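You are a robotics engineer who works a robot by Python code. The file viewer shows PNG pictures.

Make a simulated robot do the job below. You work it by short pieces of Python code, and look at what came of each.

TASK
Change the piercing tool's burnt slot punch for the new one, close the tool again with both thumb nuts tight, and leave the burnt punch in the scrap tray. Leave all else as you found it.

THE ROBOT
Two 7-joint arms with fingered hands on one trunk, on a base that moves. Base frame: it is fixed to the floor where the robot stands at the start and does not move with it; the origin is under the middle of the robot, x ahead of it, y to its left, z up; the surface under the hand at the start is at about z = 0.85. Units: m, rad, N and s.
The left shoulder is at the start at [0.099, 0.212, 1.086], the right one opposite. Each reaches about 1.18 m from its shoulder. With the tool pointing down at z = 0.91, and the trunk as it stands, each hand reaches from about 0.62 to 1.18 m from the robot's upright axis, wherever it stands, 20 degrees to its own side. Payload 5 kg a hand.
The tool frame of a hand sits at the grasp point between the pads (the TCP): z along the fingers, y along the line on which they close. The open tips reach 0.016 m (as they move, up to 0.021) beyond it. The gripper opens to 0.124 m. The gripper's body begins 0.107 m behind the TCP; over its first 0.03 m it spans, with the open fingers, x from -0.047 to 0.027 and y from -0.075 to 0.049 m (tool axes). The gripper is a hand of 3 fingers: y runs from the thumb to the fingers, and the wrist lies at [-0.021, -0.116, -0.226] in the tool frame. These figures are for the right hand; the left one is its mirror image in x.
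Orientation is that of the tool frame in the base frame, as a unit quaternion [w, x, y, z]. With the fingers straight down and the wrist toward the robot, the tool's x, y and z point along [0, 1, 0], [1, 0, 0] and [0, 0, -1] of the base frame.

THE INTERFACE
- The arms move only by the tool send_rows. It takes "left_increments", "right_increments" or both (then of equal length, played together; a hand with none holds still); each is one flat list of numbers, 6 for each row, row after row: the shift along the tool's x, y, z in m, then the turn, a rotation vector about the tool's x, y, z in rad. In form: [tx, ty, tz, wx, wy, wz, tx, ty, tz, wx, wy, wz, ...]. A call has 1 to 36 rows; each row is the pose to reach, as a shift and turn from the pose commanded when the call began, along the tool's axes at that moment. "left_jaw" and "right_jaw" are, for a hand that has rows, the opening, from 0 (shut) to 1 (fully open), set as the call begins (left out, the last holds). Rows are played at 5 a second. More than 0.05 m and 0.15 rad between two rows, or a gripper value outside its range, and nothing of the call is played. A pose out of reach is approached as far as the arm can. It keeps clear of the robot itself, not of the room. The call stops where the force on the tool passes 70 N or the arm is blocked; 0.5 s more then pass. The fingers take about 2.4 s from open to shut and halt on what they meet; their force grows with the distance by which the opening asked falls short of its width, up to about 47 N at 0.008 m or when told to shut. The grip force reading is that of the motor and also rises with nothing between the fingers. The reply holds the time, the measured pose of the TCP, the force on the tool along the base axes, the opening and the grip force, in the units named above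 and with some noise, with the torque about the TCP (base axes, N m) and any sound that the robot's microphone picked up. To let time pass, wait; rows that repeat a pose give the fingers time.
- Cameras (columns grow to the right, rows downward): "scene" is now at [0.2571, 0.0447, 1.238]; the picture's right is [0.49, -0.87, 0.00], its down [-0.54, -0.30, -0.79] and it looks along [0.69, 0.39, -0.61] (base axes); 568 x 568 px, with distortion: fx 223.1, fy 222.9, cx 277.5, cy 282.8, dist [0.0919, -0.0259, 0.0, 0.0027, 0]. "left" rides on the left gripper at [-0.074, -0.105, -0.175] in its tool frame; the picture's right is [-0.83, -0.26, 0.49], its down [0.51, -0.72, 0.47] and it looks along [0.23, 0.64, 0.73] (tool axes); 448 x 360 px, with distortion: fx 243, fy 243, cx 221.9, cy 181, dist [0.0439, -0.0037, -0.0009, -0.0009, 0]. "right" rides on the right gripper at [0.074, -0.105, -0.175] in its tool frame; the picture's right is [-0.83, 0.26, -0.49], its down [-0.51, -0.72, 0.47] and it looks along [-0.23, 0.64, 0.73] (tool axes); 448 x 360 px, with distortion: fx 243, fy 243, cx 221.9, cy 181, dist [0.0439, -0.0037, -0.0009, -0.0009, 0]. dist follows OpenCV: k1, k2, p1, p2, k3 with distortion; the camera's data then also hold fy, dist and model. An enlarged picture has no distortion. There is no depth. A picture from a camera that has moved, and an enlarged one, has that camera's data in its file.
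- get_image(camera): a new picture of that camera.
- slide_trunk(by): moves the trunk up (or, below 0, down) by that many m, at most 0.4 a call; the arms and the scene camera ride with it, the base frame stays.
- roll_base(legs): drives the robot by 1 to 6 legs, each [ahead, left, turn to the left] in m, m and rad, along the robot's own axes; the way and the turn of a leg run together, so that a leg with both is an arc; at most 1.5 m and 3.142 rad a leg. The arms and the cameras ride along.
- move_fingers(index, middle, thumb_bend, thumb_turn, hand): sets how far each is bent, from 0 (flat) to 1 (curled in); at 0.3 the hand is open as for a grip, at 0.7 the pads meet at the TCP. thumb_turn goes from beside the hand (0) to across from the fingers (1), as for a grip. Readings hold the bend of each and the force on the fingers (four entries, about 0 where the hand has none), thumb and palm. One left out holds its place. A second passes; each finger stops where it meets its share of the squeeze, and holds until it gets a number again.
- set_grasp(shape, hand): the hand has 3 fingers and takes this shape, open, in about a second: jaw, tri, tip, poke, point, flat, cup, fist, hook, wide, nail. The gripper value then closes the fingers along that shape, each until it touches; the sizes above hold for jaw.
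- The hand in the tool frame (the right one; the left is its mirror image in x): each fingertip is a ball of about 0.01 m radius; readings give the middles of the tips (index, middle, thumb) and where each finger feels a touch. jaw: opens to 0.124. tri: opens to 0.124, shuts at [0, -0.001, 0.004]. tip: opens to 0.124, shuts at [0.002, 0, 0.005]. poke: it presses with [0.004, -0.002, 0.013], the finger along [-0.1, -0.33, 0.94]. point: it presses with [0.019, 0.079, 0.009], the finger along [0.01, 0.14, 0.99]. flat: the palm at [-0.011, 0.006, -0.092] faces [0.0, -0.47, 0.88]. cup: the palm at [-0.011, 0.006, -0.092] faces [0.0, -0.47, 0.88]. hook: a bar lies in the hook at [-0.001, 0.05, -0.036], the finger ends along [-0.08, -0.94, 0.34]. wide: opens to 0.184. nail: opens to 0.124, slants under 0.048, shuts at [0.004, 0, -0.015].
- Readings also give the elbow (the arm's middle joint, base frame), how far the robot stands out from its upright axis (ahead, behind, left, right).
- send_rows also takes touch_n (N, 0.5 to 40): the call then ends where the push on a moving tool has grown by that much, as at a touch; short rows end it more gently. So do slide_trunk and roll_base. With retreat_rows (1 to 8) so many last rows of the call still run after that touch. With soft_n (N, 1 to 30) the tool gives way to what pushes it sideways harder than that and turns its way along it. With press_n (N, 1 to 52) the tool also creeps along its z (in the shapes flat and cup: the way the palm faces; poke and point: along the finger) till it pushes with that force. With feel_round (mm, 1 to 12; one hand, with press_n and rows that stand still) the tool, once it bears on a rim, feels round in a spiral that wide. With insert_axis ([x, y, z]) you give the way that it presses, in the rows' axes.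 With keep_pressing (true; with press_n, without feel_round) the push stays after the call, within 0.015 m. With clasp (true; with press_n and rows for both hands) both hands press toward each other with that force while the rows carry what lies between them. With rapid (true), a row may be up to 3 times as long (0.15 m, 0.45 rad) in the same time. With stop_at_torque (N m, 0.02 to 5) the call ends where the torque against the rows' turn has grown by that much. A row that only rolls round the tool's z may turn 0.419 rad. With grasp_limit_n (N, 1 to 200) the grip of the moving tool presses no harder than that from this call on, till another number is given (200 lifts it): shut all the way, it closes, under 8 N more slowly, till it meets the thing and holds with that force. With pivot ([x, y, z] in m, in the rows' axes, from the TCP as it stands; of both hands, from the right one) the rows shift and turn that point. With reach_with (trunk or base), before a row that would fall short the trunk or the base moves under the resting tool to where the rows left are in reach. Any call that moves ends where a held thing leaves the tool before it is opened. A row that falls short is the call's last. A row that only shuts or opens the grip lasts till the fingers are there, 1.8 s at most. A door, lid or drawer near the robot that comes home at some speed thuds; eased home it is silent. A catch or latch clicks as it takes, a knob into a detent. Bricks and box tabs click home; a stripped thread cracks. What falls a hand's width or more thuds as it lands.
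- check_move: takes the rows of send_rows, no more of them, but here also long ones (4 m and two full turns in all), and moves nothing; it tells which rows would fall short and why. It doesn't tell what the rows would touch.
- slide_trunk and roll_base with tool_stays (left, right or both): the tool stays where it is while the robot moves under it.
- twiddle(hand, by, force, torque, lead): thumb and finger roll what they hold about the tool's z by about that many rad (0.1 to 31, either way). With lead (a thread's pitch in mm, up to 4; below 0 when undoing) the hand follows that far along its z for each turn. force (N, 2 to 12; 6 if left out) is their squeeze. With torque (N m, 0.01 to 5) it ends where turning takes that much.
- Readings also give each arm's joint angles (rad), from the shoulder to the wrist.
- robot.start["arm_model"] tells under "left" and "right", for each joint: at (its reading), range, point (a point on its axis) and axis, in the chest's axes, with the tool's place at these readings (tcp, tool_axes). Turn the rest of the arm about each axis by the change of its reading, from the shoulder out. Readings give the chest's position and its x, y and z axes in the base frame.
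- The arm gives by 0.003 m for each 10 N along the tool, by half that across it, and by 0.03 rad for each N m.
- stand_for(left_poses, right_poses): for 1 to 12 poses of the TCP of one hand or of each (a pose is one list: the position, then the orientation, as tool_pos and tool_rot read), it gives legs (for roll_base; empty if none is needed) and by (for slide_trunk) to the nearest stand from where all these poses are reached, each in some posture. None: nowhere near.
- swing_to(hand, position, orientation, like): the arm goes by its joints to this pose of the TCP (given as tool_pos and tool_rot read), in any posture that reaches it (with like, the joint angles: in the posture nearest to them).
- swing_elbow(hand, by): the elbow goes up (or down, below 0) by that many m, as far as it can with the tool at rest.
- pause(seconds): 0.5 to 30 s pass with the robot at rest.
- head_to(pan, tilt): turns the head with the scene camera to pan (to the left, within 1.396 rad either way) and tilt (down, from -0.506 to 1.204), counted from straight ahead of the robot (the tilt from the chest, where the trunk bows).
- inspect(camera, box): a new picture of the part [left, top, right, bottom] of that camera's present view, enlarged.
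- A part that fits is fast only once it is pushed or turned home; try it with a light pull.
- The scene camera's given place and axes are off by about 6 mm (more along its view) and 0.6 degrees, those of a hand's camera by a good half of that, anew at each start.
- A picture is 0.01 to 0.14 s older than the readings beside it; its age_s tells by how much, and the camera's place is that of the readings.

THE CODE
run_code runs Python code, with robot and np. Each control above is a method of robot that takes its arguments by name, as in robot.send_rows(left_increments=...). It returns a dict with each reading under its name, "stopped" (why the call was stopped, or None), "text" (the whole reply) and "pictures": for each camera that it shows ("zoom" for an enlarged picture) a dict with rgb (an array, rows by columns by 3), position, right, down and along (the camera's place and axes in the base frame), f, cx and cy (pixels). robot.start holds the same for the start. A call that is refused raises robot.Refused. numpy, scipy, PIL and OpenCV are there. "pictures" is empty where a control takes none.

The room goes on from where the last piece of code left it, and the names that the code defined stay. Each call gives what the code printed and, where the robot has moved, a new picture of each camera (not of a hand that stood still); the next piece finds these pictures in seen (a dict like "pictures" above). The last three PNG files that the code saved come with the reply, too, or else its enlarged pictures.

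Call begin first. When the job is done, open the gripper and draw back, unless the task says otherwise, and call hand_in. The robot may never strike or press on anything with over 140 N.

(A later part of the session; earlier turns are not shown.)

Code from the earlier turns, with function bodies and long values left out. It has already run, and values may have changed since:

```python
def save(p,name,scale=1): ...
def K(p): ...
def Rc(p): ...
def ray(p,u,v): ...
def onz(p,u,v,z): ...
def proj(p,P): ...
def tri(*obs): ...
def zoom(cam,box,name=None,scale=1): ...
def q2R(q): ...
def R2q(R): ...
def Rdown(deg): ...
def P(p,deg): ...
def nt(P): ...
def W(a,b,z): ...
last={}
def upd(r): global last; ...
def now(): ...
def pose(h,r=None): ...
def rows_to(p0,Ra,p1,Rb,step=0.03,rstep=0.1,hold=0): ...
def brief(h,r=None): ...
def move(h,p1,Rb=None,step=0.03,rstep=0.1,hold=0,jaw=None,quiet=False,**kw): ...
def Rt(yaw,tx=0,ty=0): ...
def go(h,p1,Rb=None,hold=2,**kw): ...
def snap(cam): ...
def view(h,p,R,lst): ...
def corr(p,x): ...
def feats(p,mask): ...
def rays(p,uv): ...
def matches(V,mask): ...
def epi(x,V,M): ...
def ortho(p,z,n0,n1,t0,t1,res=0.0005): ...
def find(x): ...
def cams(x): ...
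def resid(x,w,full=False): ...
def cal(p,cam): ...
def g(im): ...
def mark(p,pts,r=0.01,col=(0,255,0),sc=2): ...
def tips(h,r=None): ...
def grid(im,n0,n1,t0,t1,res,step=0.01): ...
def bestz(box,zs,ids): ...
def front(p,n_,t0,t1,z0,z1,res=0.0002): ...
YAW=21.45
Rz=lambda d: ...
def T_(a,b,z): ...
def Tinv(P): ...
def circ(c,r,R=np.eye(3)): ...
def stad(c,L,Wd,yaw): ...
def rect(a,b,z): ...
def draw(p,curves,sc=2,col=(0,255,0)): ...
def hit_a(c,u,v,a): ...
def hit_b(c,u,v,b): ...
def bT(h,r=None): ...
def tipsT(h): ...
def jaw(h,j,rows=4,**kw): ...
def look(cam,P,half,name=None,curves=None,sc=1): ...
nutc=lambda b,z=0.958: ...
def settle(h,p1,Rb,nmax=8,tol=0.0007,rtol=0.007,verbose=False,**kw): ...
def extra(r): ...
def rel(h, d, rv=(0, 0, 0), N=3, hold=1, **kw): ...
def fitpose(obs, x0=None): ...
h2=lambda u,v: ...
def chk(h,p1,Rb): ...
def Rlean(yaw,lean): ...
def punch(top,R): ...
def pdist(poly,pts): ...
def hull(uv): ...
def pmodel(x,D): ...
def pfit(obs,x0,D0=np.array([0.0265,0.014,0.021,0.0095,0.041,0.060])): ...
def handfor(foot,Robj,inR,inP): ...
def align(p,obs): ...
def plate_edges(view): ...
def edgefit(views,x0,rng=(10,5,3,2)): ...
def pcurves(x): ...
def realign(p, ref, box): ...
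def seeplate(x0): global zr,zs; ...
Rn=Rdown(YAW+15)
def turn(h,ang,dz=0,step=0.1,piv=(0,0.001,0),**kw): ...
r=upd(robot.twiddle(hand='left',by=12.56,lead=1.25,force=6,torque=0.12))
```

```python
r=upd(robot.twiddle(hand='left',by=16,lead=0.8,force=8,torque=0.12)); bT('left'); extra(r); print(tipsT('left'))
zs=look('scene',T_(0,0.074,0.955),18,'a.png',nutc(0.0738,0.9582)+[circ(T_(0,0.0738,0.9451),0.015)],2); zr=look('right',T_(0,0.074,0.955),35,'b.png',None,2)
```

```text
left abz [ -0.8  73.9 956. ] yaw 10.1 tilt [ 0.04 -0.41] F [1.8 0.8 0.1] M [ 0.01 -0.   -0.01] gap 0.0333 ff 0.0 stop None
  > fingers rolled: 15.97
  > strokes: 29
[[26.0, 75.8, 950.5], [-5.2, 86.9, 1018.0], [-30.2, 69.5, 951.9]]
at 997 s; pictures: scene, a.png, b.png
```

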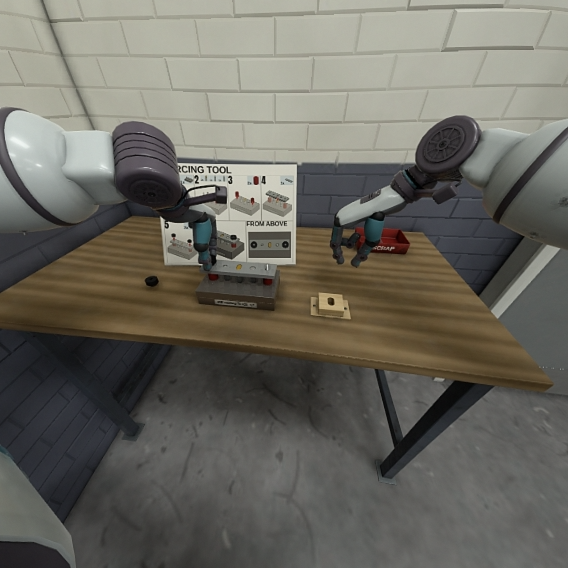

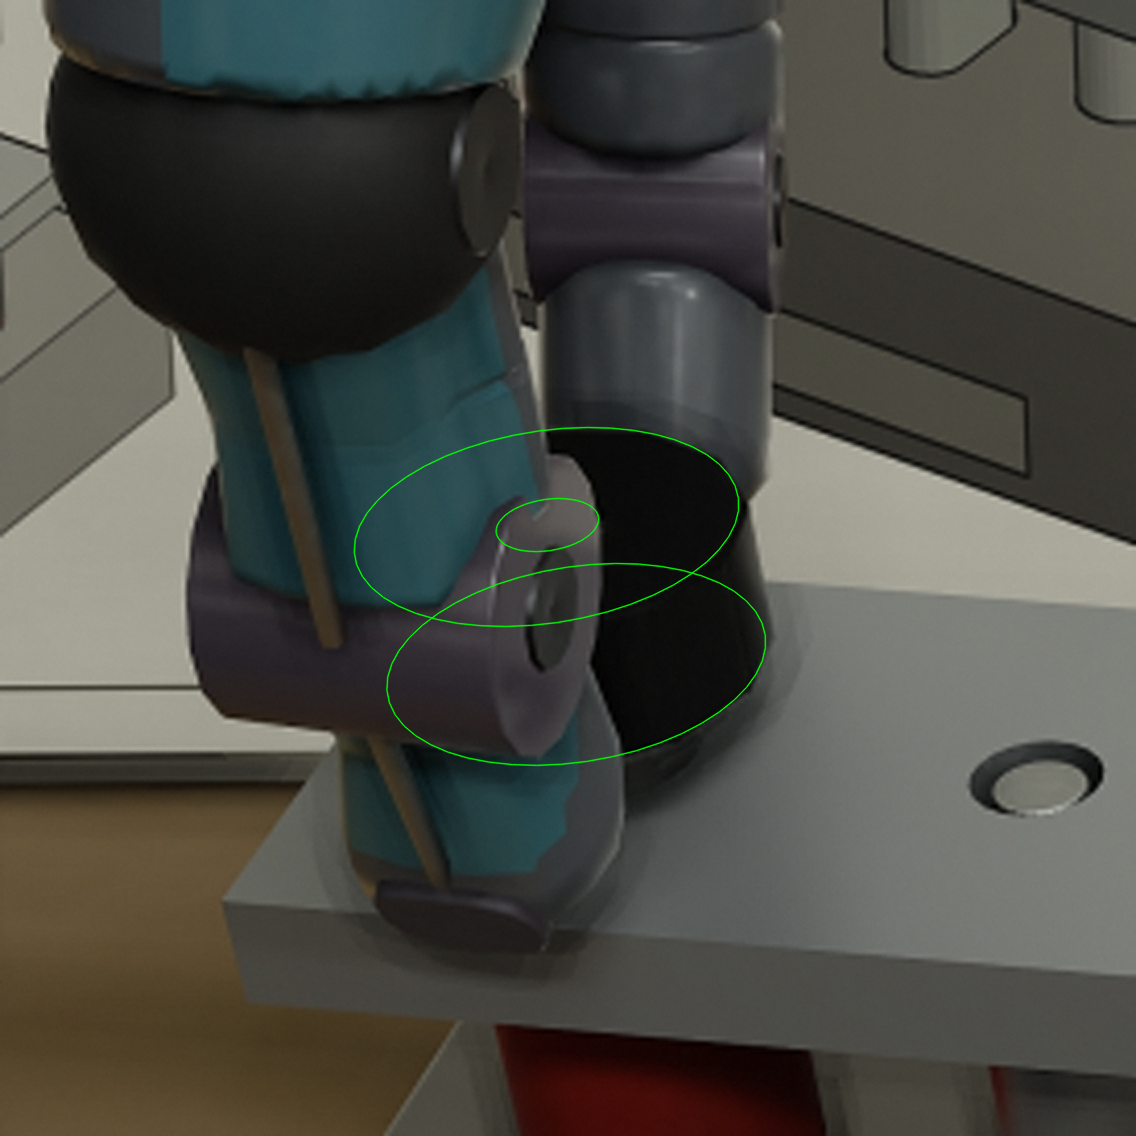

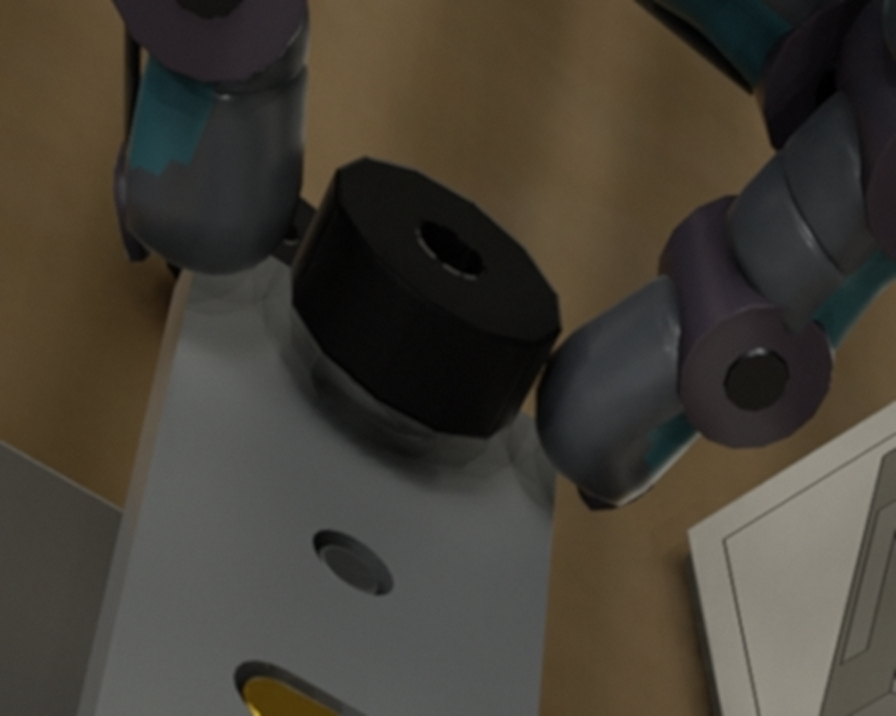

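```python
jaw('left',0.38,4)
r=go('left',T_(0,0.0738,1.0),Rdown(YAW+45),step=0.008,quiet=True)
upd(robot.set_grasp(shape='tri',hand='left')); jaw('left',0.42,6)
Rs=Rdown(YAW+45)
settle('left',T_(0,0.0738,0.957)-Rs@[0,0.0015,0],Rs,step=0.008,touch_n=4,nmax=5)
jaw('left',0.0,10,grasp_limit_n=30)
def Mz(h,k=4):
    v=[]
    for i in range(k): v.append(now()[h+'_moment'][2])
    return round(float(np.mean(v)),3)
print('M0',Mz('left'))
za=look('right',T_(0,0.074,0.955),25,'a.png',None,2)
for i in range(5):
    r=turn('left',0.1,0,step=0.04,piv=(0,0.0015,0),stop_at_torque=0.25); m_=Mz('left',3); print('     Mz',m_)
    if r['stopped'] or abs(m_)>0.25: break
zb=look('right',T_(0,0.074,0.955),25,'b.png',None,2)
```

```text
left abz [ -0.8  73.9 956.1] yaw 10.1 tilt [ 0.04 -0.41] F [ 0.1 -0.  -0. ] M [ 0.01 -0.03  0.  ] gap 0.0414 ff 0.1 stop None
   tips [[31.5, 80.5, 949.9], [-7.1, 86.1, 1012.6], [-34.5, 67.8, 952.3]] [0.0, 0.0, 0.0, 0.0, 0.1, 0.1]
left abz [  0.2  74.3 999.6] yaw 44.8 tilt [-0.1   0.06] F [-0.1 -0.1  0.2] M [0.01 0.01 0.01] gap 0.0525 ff 0.0 stop None
   tips [[34.6, 91.0, 994.7], [15.8, 108.5, 995.0], [-25.8, 48.6, 995.4]] [0.1, 0.1, 0.1, 0.0, 0.0, 0.0]
[4] left abz [ -2.6  71.3 957.6] yaw 44.9 tilt [-0.16 -0.03] F [-0.4 -0.3 -0.1] M [-0.02 -0.    0.01] gap 0.0525 ff 0.0 stop None
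left abz [ -2.7  71.9 957.5] yaw 44.8 tilt [-0.19  0.13] F [-1.2  0.1  0.2] M [ 0.05 -0.02 -0.03] gap 0.021 ff 29.6 stop None
   tips [[20.9, 77.9, 952.2], [3.6, 95.4, 952.7], [-16.4, 57.4, 954.5]] [12.4, 15.0, 0.0, 0.1, 28.1, 0.0]
M0 -0.048
left abz [ -1.9  72.5 956.6] yaw 39.4 tilt [0.02 0.41] F [-5.3  1.4 -0.1] M [-0.02  0.03 -0.01] gap 0.021 ff 30.1 stop None
     Mz -0.003
left abz [ -2.1  72.4 956.4] yaw 33.6 tilt [-0.02  0.16] F [-4.4  0.8  0.2] M [0.05 0.01 0.1 ] gap 0.021 ff 29.6 stop None
     Mz 0.11
left abz [ -2.2  73.9 955.9] yaw 28.2 tilt [-0.11  0.56] F [-4.8  1.   0.1] M [-0.01 -0.02  0.2 ] gap 0.021 ff 30.3 stop None
     Mz 0.23
left abz [ -1.9  74.3 955.9] yaw 22.8 tilt [-0.01  0.49] F [-5.1  1.2 -0.1] M [ 0.03 -0.01  0.18] gap 0.0215 ff 30.2 stop None
     Mz 0.227
left abz [ -2.3  75.3 956.5] yaw 16.9 tilt [0.02 0.49] F [-1.5  2.   0.2] M [0.03 0.01 0.26] gap 0.021 ff 30.0 stop None
     Mz 0.253
at 1037 s; pictures: scene, left, a.png, b.png
```

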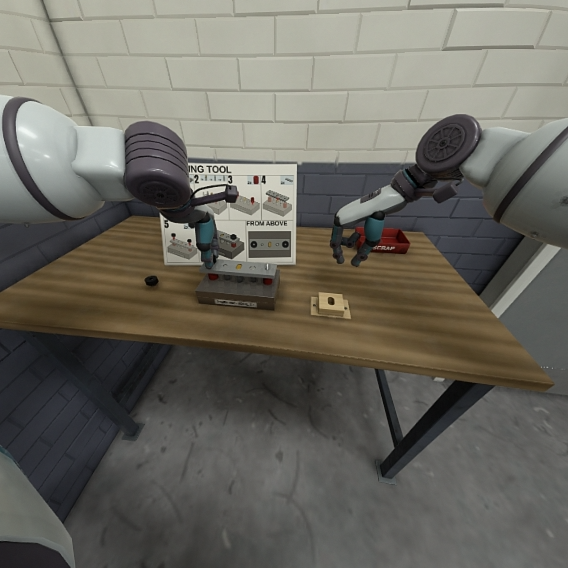

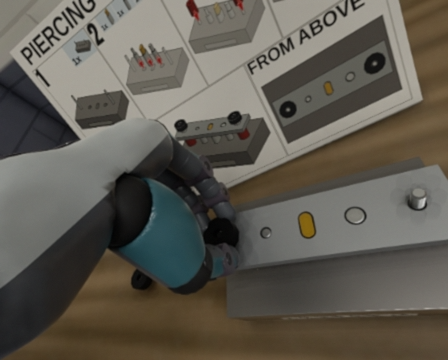

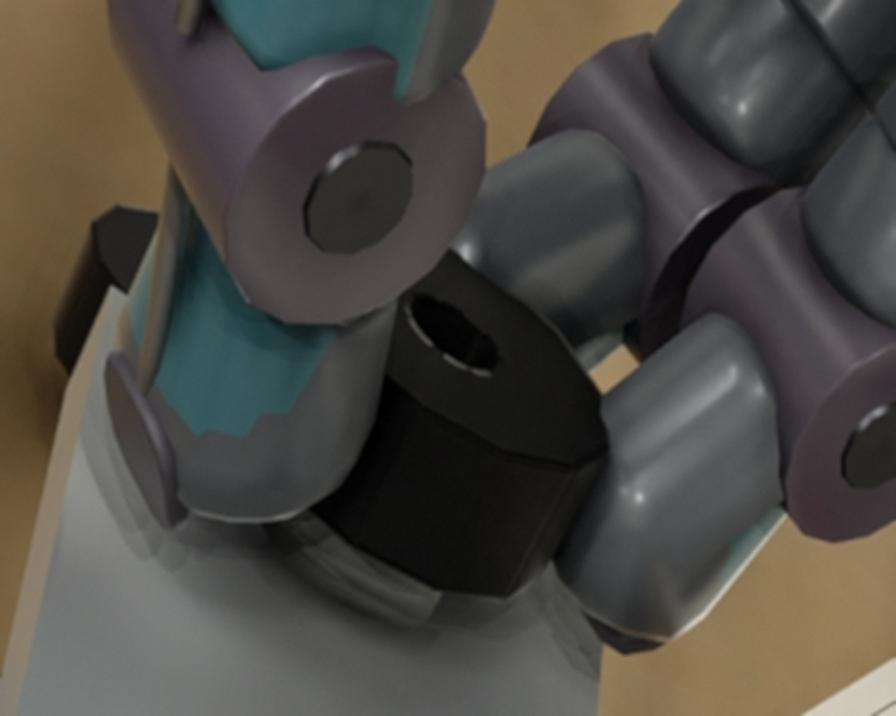

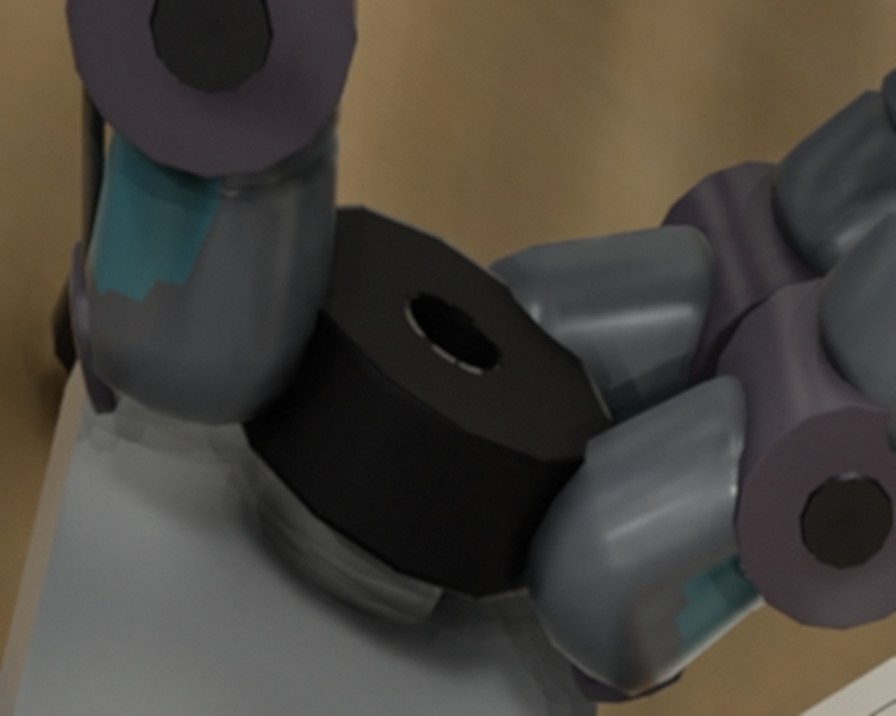

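```python
jaw('left',0.42,6)
r=rel('left',[0,0,0.045],N=6,hold=1,touch_n=5)
r=go('left',T_(0,0.257,0.99),Rn,step=0.02,quiet=True); bT('left'); print(nt(r['left_elbow']),r['left_joint angles'])
r=go('left',T_(0,0.257,0.92),Rn,step=0.012,quiet=True); now()
zl=look('left',T_(-0.0005,0.257,0.872),60,'c.png',[circ(T_(-0.0005,0.257,0.872),0.015)],1)
settle('left',T_(-0.0003,0.2572,0.8715)-Rn@[0,0.0012,0],Rn,step=0.008,touch_n=4,nmax=4); print(tipsT('left'),nt(last['left_elbow']))
jaw('left',0.0,10,grasp_limit_n=15); now(); bT('left'); print(last['left_fingertips'],last.get('left_touch'))
r=rel('left',[0,0,0.03],N=6,hold=1); r=rel('left',[0,0,0.11],N=8,hold=1)
Rs=Rdown(YAW+45)
r=go('left',T_(0,-0.0738,1.01)-Rs@[0,0.0012,0],Rs,step=0.015,rstep=0.08,quiet=True); bT('left'); extra(r)
settle('left',T_(0.001,-0.0738,0.98)-Rs@[0,0.0012,0],Rs,step=0.005,touch_n=3,nmax=3); bT('right')
zs=look('scene',T_(0,-0.074,0.96),18,'a.png',None,2); zr=look('right',T_(0,-0.074,0.96),50,'b.png',None,2);zl=look('left',pose('left')[0],50,'c.png',None,2)
```

```text
left abz [ -2.   74.7 956.6] yaw 16.2 tilt [-0.06  0.41] F [-0.2  0.7  0.3] M [-0.01 -0.01  0.01] gap 0.0531 ff 0.1 stop None
   tips [[36.2, 73.8, 951.4], [29.8, 97.6, 951.9], [-37.6, 64.3, 953.2]] [0.0, 0.0, 0.0, 0.0, 0.0, 0.1]
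left abz [  -2.1   72.4 1002. ] yaw 16.2 tilt [-0.07  0.25] F [-0.2  0.6 -0.6] M [-0.03 -0.01  0.  ] gap 0.0531 ff 0.1 stop None
left abz [  1.  258.7 989.5] yaw 15.1 tilt [ 0.06 -0.41] F [ 0.2  0.  -0.1] M [-0.01  0.    0.  ] gap 0.0531 ff 0.2 stop None
[0.3098 0.5897 0.9509] [0.363, 1.166, 0.798, 2.213, 0.97, -1.817, 0.803]
[2] left abz [ -1.3 256.8 871.4] yaw 15.1 tilt [0.26 0.23] F [-0.2  0.4 -0.3] M [ 0.   -0.02  0.01] gap 0.0531 ff 0.1 stop None
[[36.8, 255.1, 866.4], [30.9, 279.1, 866.8], [-37.1, 247.1, 867.8]] [0.2594 0.5716 0.8816]
left abz [ -1.2 256.9 871.9] yaw 15.1 tilt [0.26 0.23] F [ 0.1  0.1 -0.1] M [-0.01 -0.02  0.  ] gap 0.023 ff 14.9 stop None
   tips [[18.0, 249.3, 867.3], [16.8, 274.3, 867.6], [-22.9, 250.6, 868.6]] [5.1, 6.5, 0.0, 0.0, 11.7, 0.0]
left abz [ -1.2 256.9 871.9] yaw 15.1 tilt [0.26 0.23] F [-0.2 -0.   0. ] M [ 0.01 -0.03  0.04] gap 0.0229 ff 15.3 stop None
[[-0.0123, 0.0166, 0.0047], [0.0122, 0.0219, 0.0045], [-0.0004, -0.0226, 0.0032]] [[-0.0068, 0.0109, 0.0041], [0.0115, 0.0148, 0.0036], [0.0014, -0.0146, 0.003]]
left abz [ -1.5 256.9 901.5] yaw 15.1 tilt [-0.26 -0.23] F [ 0.4  0.5 -0.9] M [-0.03  0.03  0.  ] gap 0.0229 ff 15.3 stop None
left abz [  -2.6  254.8 1012. ] yaw 15.1 tilt [-0.17 -0.15] F [-0.9 -0.5 -0.8] M [-0.05  0.01  0.  ] gap 0.023 ff 14.8 stop None
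left abz [  -0.7  -73.4 1009.3] yaw 44.8 tilt [0.22 0.13] F [-0.2 -0.5 -0.8] M [ 0.    0.01 -0.01] gap 0.0229 ff 14.8 stop None
[2] left abz [  0.8 -73.  979.9] yaw 45.1 tilt [0.06 0.1 ] F [-0.1  0.2 -0.5] M [ 0.    0.   -0.04] gap 0.0229 ff 14.8 stop None
right abz [  31.2 -270.2  963.5] yaw 74.7 tilt [ 0.15 -0.29] F [-0.2 -0.1  0.2] M [ 0.02 -0.02  0.01] gap 0.0127 ff 0.1 stop None
at 1071 s; pictures: scene, left, a.png, b.png, c.png
```

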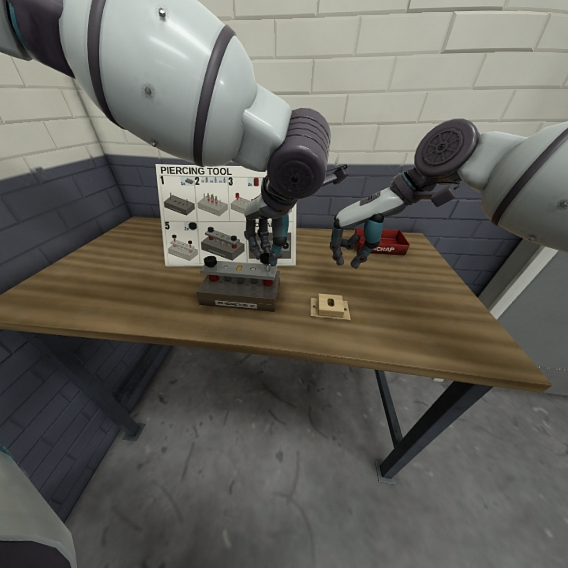

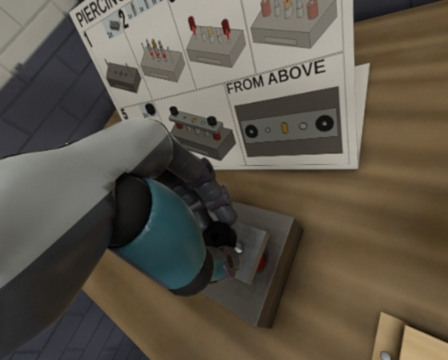

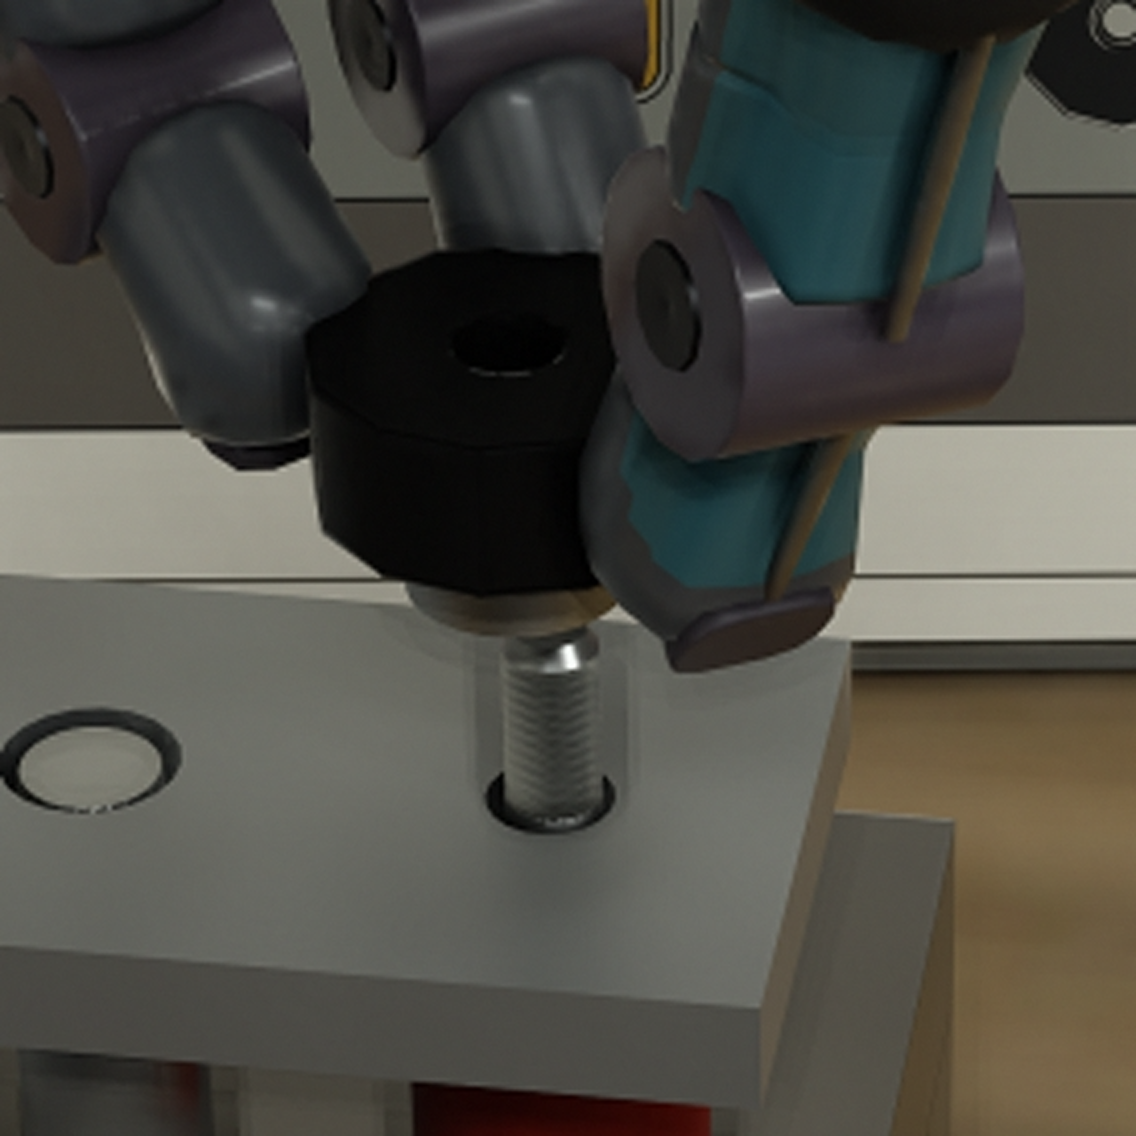

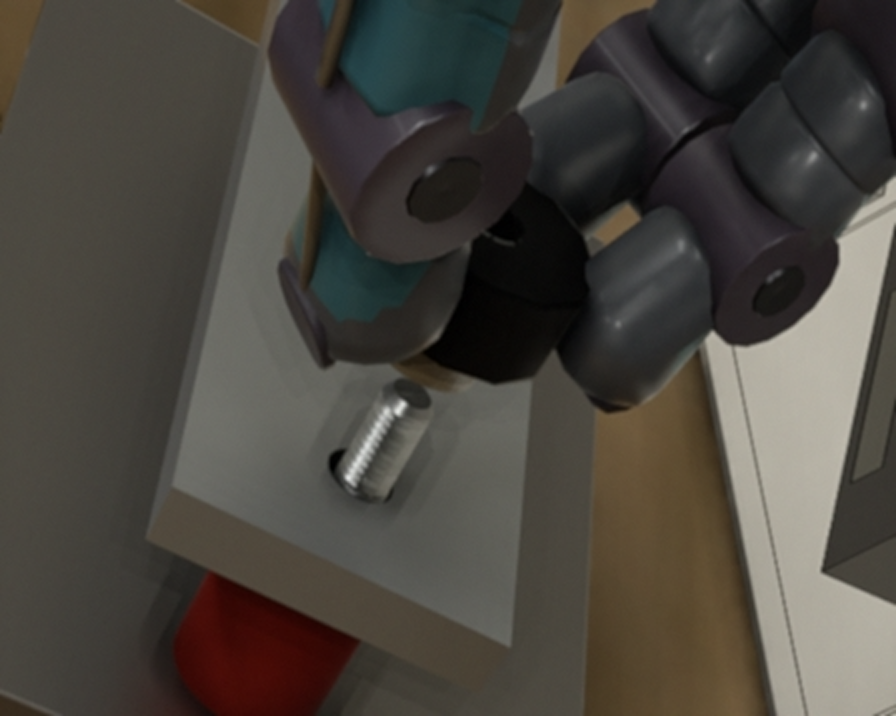

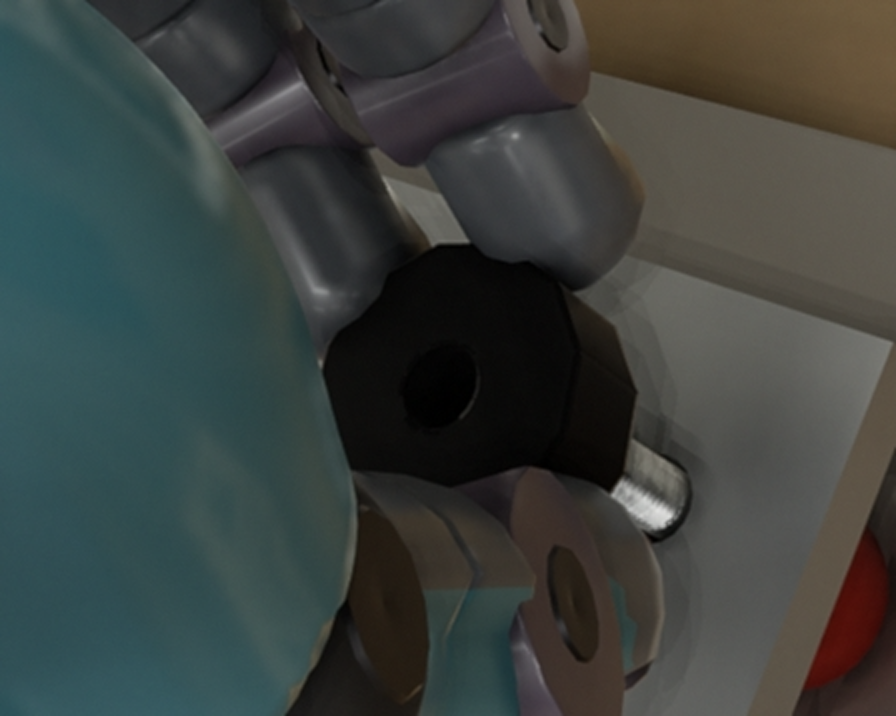

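```python
ST=tri((zs,*h2(551,641)),(zr,*h2(411,396)))[0]; H=onz(zs,*h2(550,799),0.9372); print('stud top',Tinv(ST),'hole',Tinv(H),Tinv(onz(zl,*h2(657,497),0.9372)))
zl2=align(zl,[(H,h2(657,497))]); X,e=tri((zs,*h2(508,343)),(zl2,*h2(439,386))); print('nut top',Tinv(X),e)
X2,e=tri((zs,*h2(508,343)),(zr,*h2(494,222))); print('nut top r',Tinv(X2),e)
d=Tinv(ST)-Tinv((X+X2)/2); print(d)
if np.linalg.norm(d[:2])<0.005:
    r=rel('left',[d[0],d[1],-0.005],N=5,hold=2,touch_n=3)
    zs=look('scene',T_(0,-0.074,0.96),18,'c.png',None,1)
    r=rel('left',[0,0,-0.014],N=20,hold=1,touch_n=3.5); now(); bT('left')
zs=look('scene',T_(0,-0.074,0.955),18,'a.png',None,2); zr=look('right',T_(0,-0.074,0.955),50,'b.png',None,2)
```

```text
stud top [-0.0011 -0.0739  0.9521] hole [-0.0009 -0.0733  0.9372] [-0.0004 -0.0756  0.9372]
  align [-1.3 -0.1  0.1  0.4 -2.9  0.8] [-0.1 -0. ]
nut top [-0.0027 -0.0713  0.9809] [0.0001 0.0001]
nut top r [-0.0022 -0.0716  0.9796] [0.001 0.001]
[ 0.0013 -0.0025 -0.0281]
left abz [  1.4 -76.9 974.9] yaw 45.1 tilt [0.06 0.1 ] F [ 0.5  0.1 -0.7] M [-0.03  0.04  0.02] gap 0.0231 ff 14.9 stop None
left abz [  1.7 -76.9 973.2] yaw 45.1 tilt [0.06 0.1 ] F [1.  0.6 0.6] M [-0.    0.02  0.  ] gap 0.0232 ff 14.8 stop stopped in row 5 (left hand): the force on the tool changed by as much as was asked; the commanded pose now lies on the row's line, as far along as the tool got
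  > stopped in row 5 (left hand): the force on the tool changed by as much as was asked; the commanded pose now lies on the row's line, as far along as the tool got
left abz [  1.8 -77.  973.2] yaw 45.1 tilt [0.06 0.1 ] F [0.4 0.6 1. ] M [ 0.01 -0.02  0.01] gap 0.0228 ff 14.9 stop None
at 1075 s; pictures: scene, left, c.png, a.png, b.png
```

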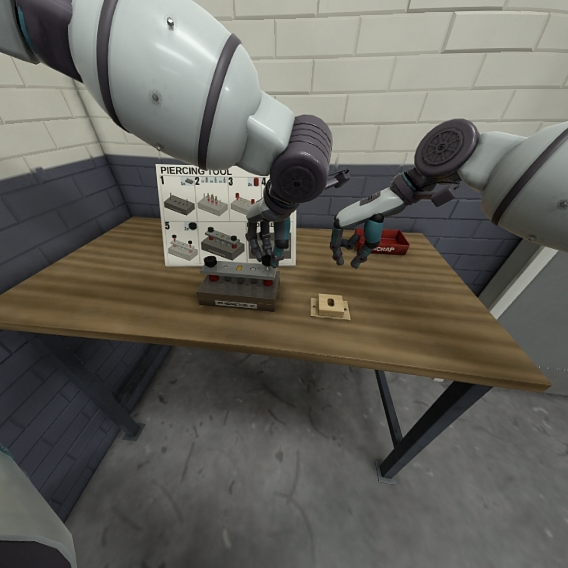

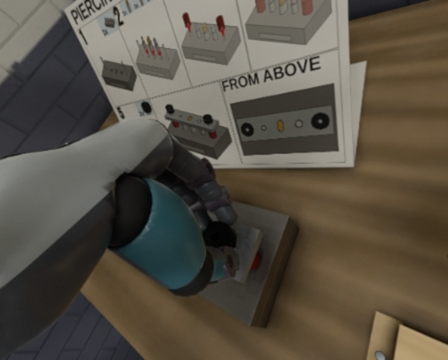

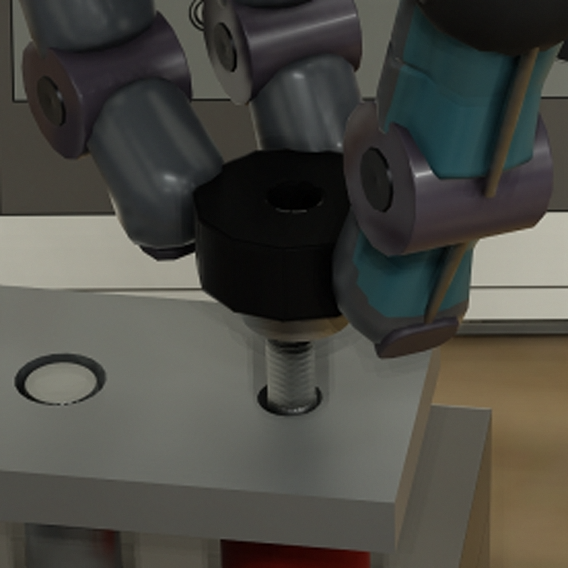

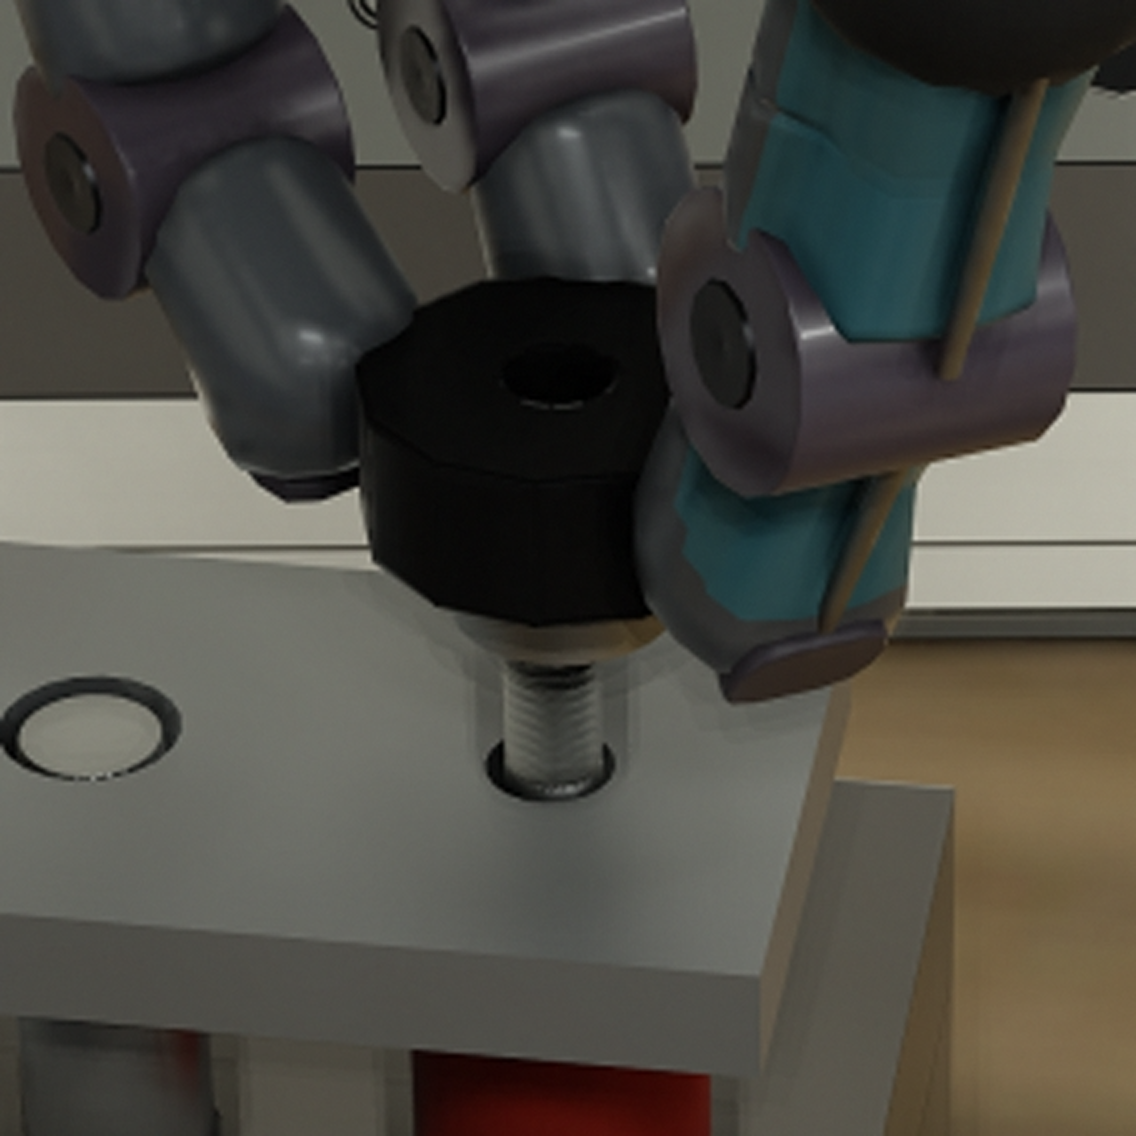

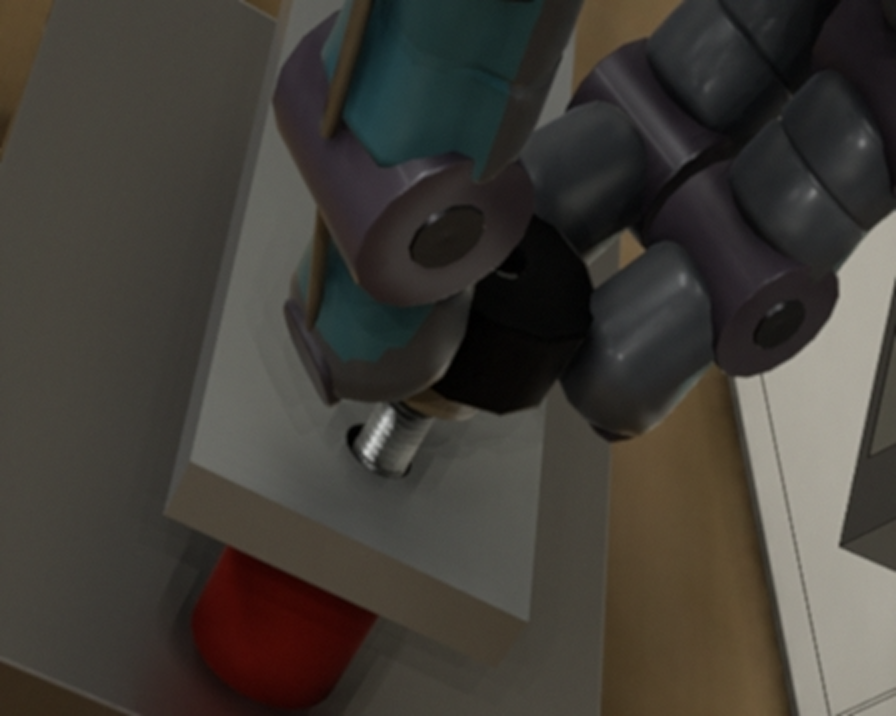

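```python
r=rel('left',[0.0003,0.0010,0.0003],N=3,hold=2)
r=rel('left',[0,0,-0.012],N=20,hold=1,touch_n=3.5); now(); bT('left')
zs=look('scene',T_(0,-0.074,0.955),18,'a.png',None,1); zr=look('right',T_(0,-0.074,0.955),50,'b.png',None,2)
```

```text
left abz [  0.7 -75.5 973.7] yaw 45.1 tilt [0.06 0.1 ] F [-0.2  0.3 -0.9] M [-0.   -0.03 -0.05] gap 0.0228 ff 15.1 stop None
left abz [  2.4 -77.  963.6] yaw 45.1 tilt [0.16 0.03] F [ 0.7 -0.8  0. ] M [ 0.02 -0.01 -0.04] gap 0.0222 ff 15.0 stop stopped in row 21 (left hand): the force on the tool changed by as much as was asked; the commanded pose now lies on the row's line, as far along as the tool got
  > stopped in row 21 (left hand): the force on the tool changed by as much as was asked; the commanded pose now lies on the row's line, as far along as the tool got
left abz [  2.4 -77.  963.6] yaw 45.1 tilt [0.16 0.03] F [ 0.5 -0.9  0.1] M [ 0.05 -0.03 -0.03] gap 0.0222 ff 15.0 stop None
at 1082 s; pictures: scene, left, a.png, b.png
```

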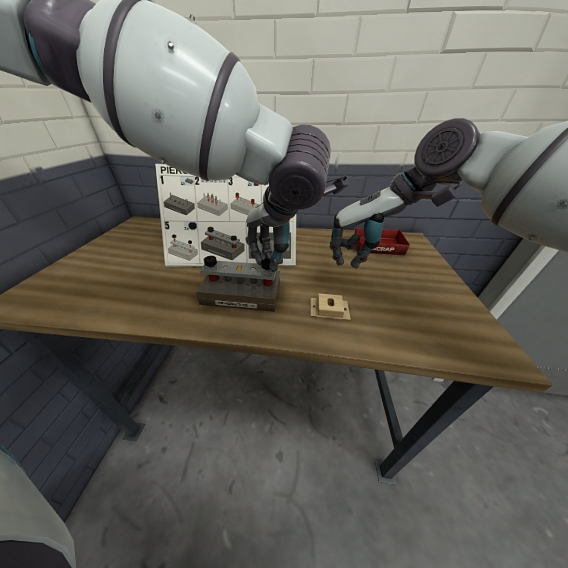

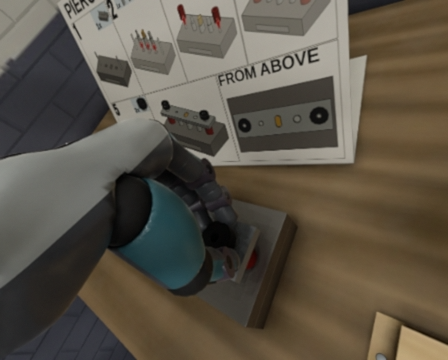

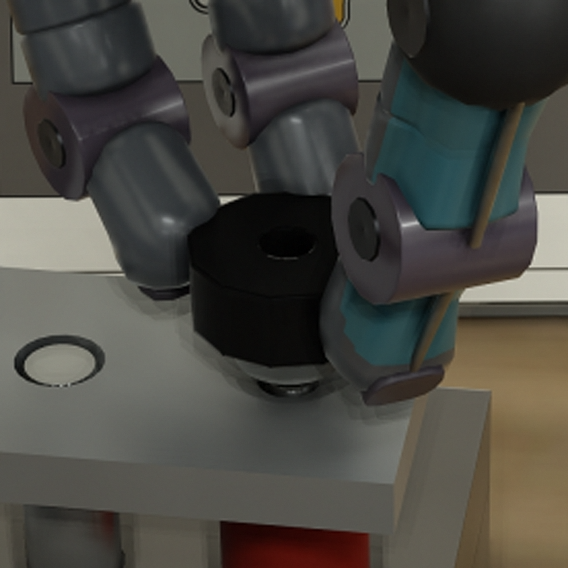

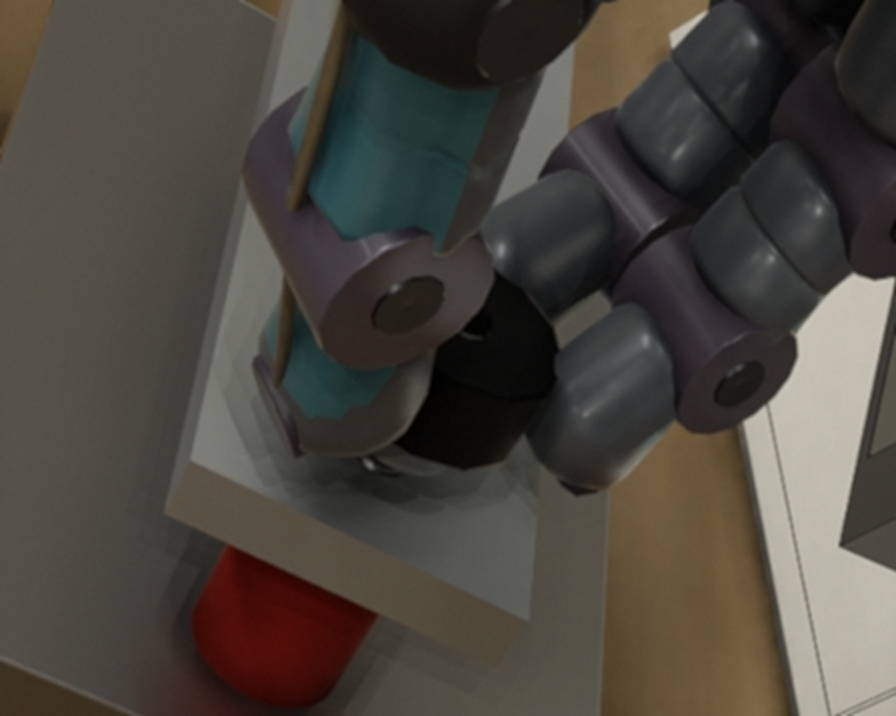

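```python
r=rel('left',[0,0,-0.0015],N=2,hold=1,touch_n=4)
turn('left',0.6,0.0002,piv=(0.003,0.0003,0),stop_at_torque=0.15); turn('left',0.6,0.0002,piv=(0.003,0.0003,0),stop_at_torque=0.15)
jaw('left',0.42,6)
r=rel('left',[0,0,0.038],N=6,hold=1,touch_n=5)
r=go('right',T_(0.03,-0.36,0.98),Rdown(YAW+70),step=0.02,quiet=True)
r=go('left',T_(0,-0.0738,1.0),Rdown(YAW+10),step=0.008,quiet=True); bT('left')
zs=look('scene',T_(0,-0.074,0.955),18,'c.png',nutc(-0.0738,0.963),1)
upd(robot.set_grasp(shape='tip',hand='left')); jaw('left',0.38,6)
settle('left',T_(0,-0.0738,0.962),Rdown(YAW+10),step=0.008,touch_n=4,nmax=5)
r=upd(robot.twiddle(hand='left',by=15,lead=1.25,force=6,torque=0.12)); bT('left'); extra(r); print(tipsT('left'))
zs=look('scene',T_(0,-0.074,0.955),18,'a.png',nutc(-0.0738,0.960)+[circ(T_(0,-0.0738,0.947),0.015)],1); zr=look('right',T_(0,-0.074,0.955),35,'b.png',None,2)
```

```text
left abz [  2.4 -77.1 963.5] yaw 45.1 tilt [0.16 0.03] F [-0.  -0.1  1.9] M [ 0.04  0.01 -0.07] gap 0.0218 ff 15.1 stop None
left abz [  1.1 -76.5 961.4] yaw 10.7 tilt [0.41 0.04] F [-0.3 -0.3  2.4] M [ 0.02 -0.04  0.01] gap 0.0219 ff 15.0 stop None
left abz [ -1.8 -76.5 961.8] yaw -23.7 tilt [0.36 0.03] F [-2.4  0.1  2.7] M [0.01 0.01 0.04] gap 0.0226 ff 15.2 stop None
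left abz [ -1.9 -76.4 961.9] yaw -23.7 tilt [ 0.41 -0.08] F [ 0. -0.  0.] M [-0.01 -0.01 -0.02] gap 0.0525 ff 0.1 stop None
   tips [[25.6, -101.6, 956.6], [36.0, -79.7, 957.8], [-36.3, -61.7, 958.7]] [0.0, 0.0, 0.0, 0.0, 0.0, 0.1]
left abz [ -0.6 -76.6 998.9] yaw -23.7 tilt [ 0.41 -0.08] F [ 0.5  0.1 -0.6] M [ 0.02  0.01 -0.04] gap 0.0525 ff 0.1 stop None
left abz [ -0.1 -72.3 999.2] yaw 10.0 tilt [-0.09 -0.07] F [ 0.1  0.6 -0.5] M [-0.02  0.01  0.01] gap 0.0525 ff 0.1 stop None
left abz [ -0.1 -72.7 999.1] yaw 9.9 tilt [-0.07  0.09] F [-0.  0. -0.] M [ 0.   -0.04  0.02] gap 0.0453 ff 0.0 stop None
   tips [[32.2, -67.0, 994.1], [-6.5, -60.7, 1056.0], [-33.8, -78.8, 995.2]] [0.0, 0.0, 0.0, 0.0, 0.0, 0.0]
[3] left abz [  0.4 -73.6 961.5] yaw 9.7 tilt [-0.07  0.09] F [-0.2 -0.4  0.1] M [ 0.   -0.04  0.03] gap 0.0453 ff 0.0 stop None
left abz [ -1.1 -74.9 958.3] yaw 9.7 tilt [-0.07  0.09] F [ 0.8 -0.4  0.2] M [-0.01  0.02 -0.04] gap 0.0345 ff 0.1 stop None
  > fingers rolled: 14.975
  > strokes: 24
[[26.0, -73.2, 953.6], [-6.3, -61.9, 1020.2], [-29.9, -78.5, 953.6]]
at 1156 s; pictures: scene, right, left, c.png, a.png, b.png
```

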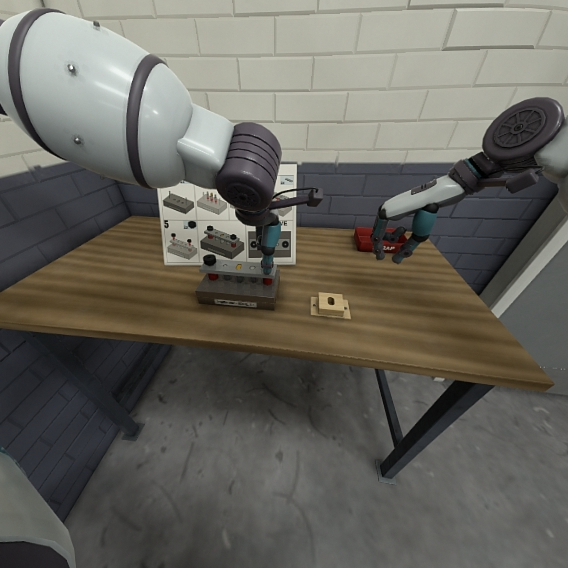

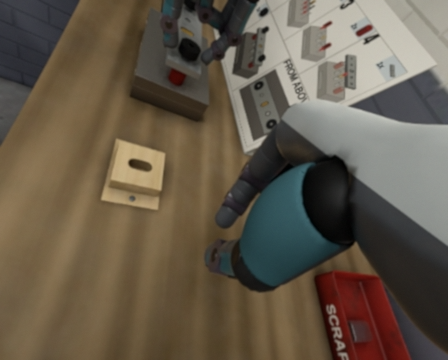

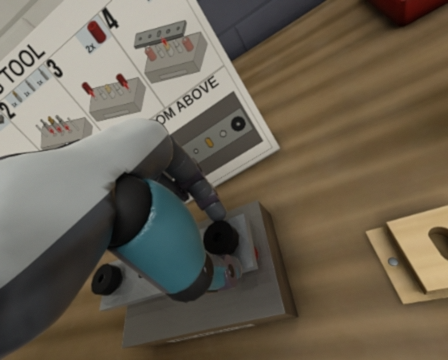

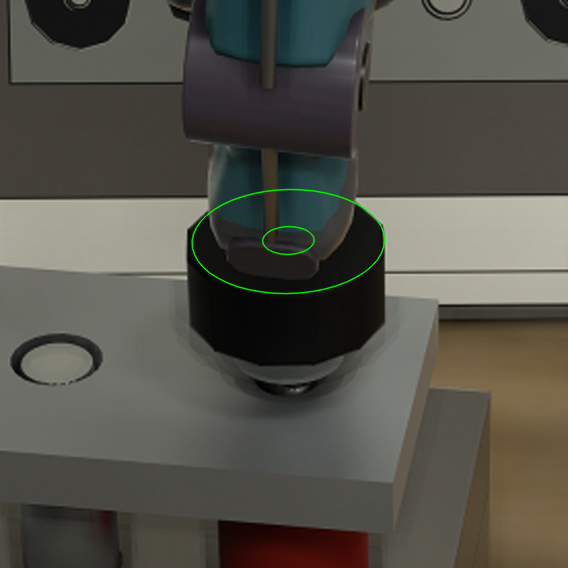

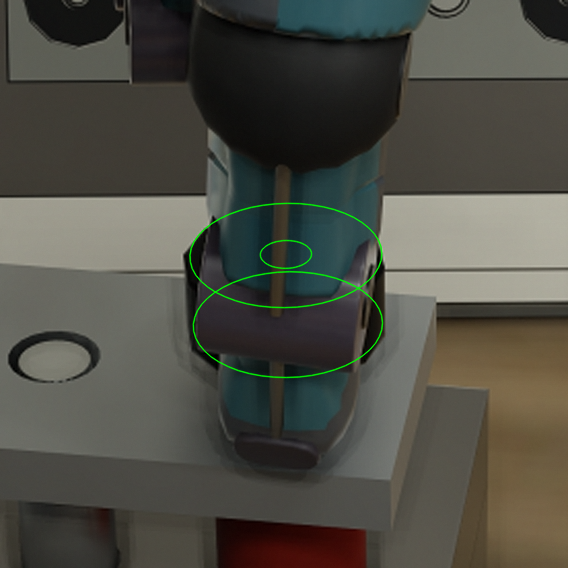

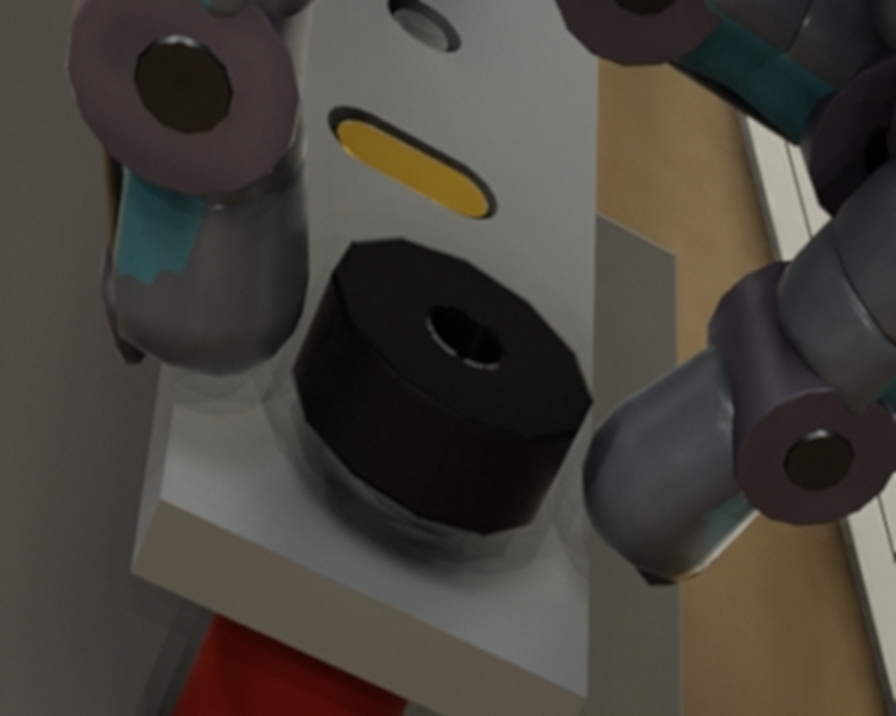

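```python
r=upd(robot.twiddle(hand='left',by=13,lead=0.7,force=8,torque=0.12)); bT('left'); extra(r); print(tipsT('left'))
zr=look('right',T_(0,-0.074,0.955),35,'b.png',None,2)
jaw('left',0.38,4)
r=go('left',T_(0,-0.0738,1.0),Rdown(YAW+45),step=0.008,quiet=True)
upd(robot.set_grasp(shape='tri',hand='left')); jaw('left',0.42,6)
zs=look('scene',T_(0,-0.074,0.955),18,'a.png',nutc(-0.0738,0.9582)+[circ(T_(0,-0.0738,0.9451),0.015)],2)
```

```text
left abz [ -1.1 -75.  958.3] yaw 9.7 tilt [-0.07  0.09] F [0.6 0.4 0.1] M [ 0.02 -0.04  0.  ] gap 0.0189 ff 0.0 stop the twist at the wrist rose to the torque asked for
  > fingers rolled: 4.049
  > strokes: 6
  > stopped: the twist at the wrist rose to the torque asked for
[[24.1, -84.1, 952.5], [-6.5, -63.5, 1020.4], [-26.0, -68.5, 954.5]]
left abz [ -1.1 -75.  958.3] yaw 9.7 tilt [-0.07  0.09] F [-0.1  0.2 -0.1] M [0.02 0.01 0.01] gap 0.0444 ff 0.1 stop None
   tips [[31.4, -69.5, 953.4], [-7.4, -63.5, 1015.0], [-34.5, -80.7, 954.0]] [0.0, 0.0, 0.0, 0.1, 0.0, 0.0]
left abz [   1.2  -72.3 1002.1] yaw 45.4 tilt [0.06 0.1 ] F [ 0.2 -0.2 -0. ] M [ 0.01 -0.01  0.  ] gap 0.0524 ff 0.0 stop None
   tips [[34.5, -54.3, 997.1], [17.4, -38.1, 997.1], [-24.7, -99.1, 998.1]] [0.0, 0.0, 0.0, 0.0, 0.0, 0.0]
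at 1180 s; pictures: scene, left, b.png, a.png
```

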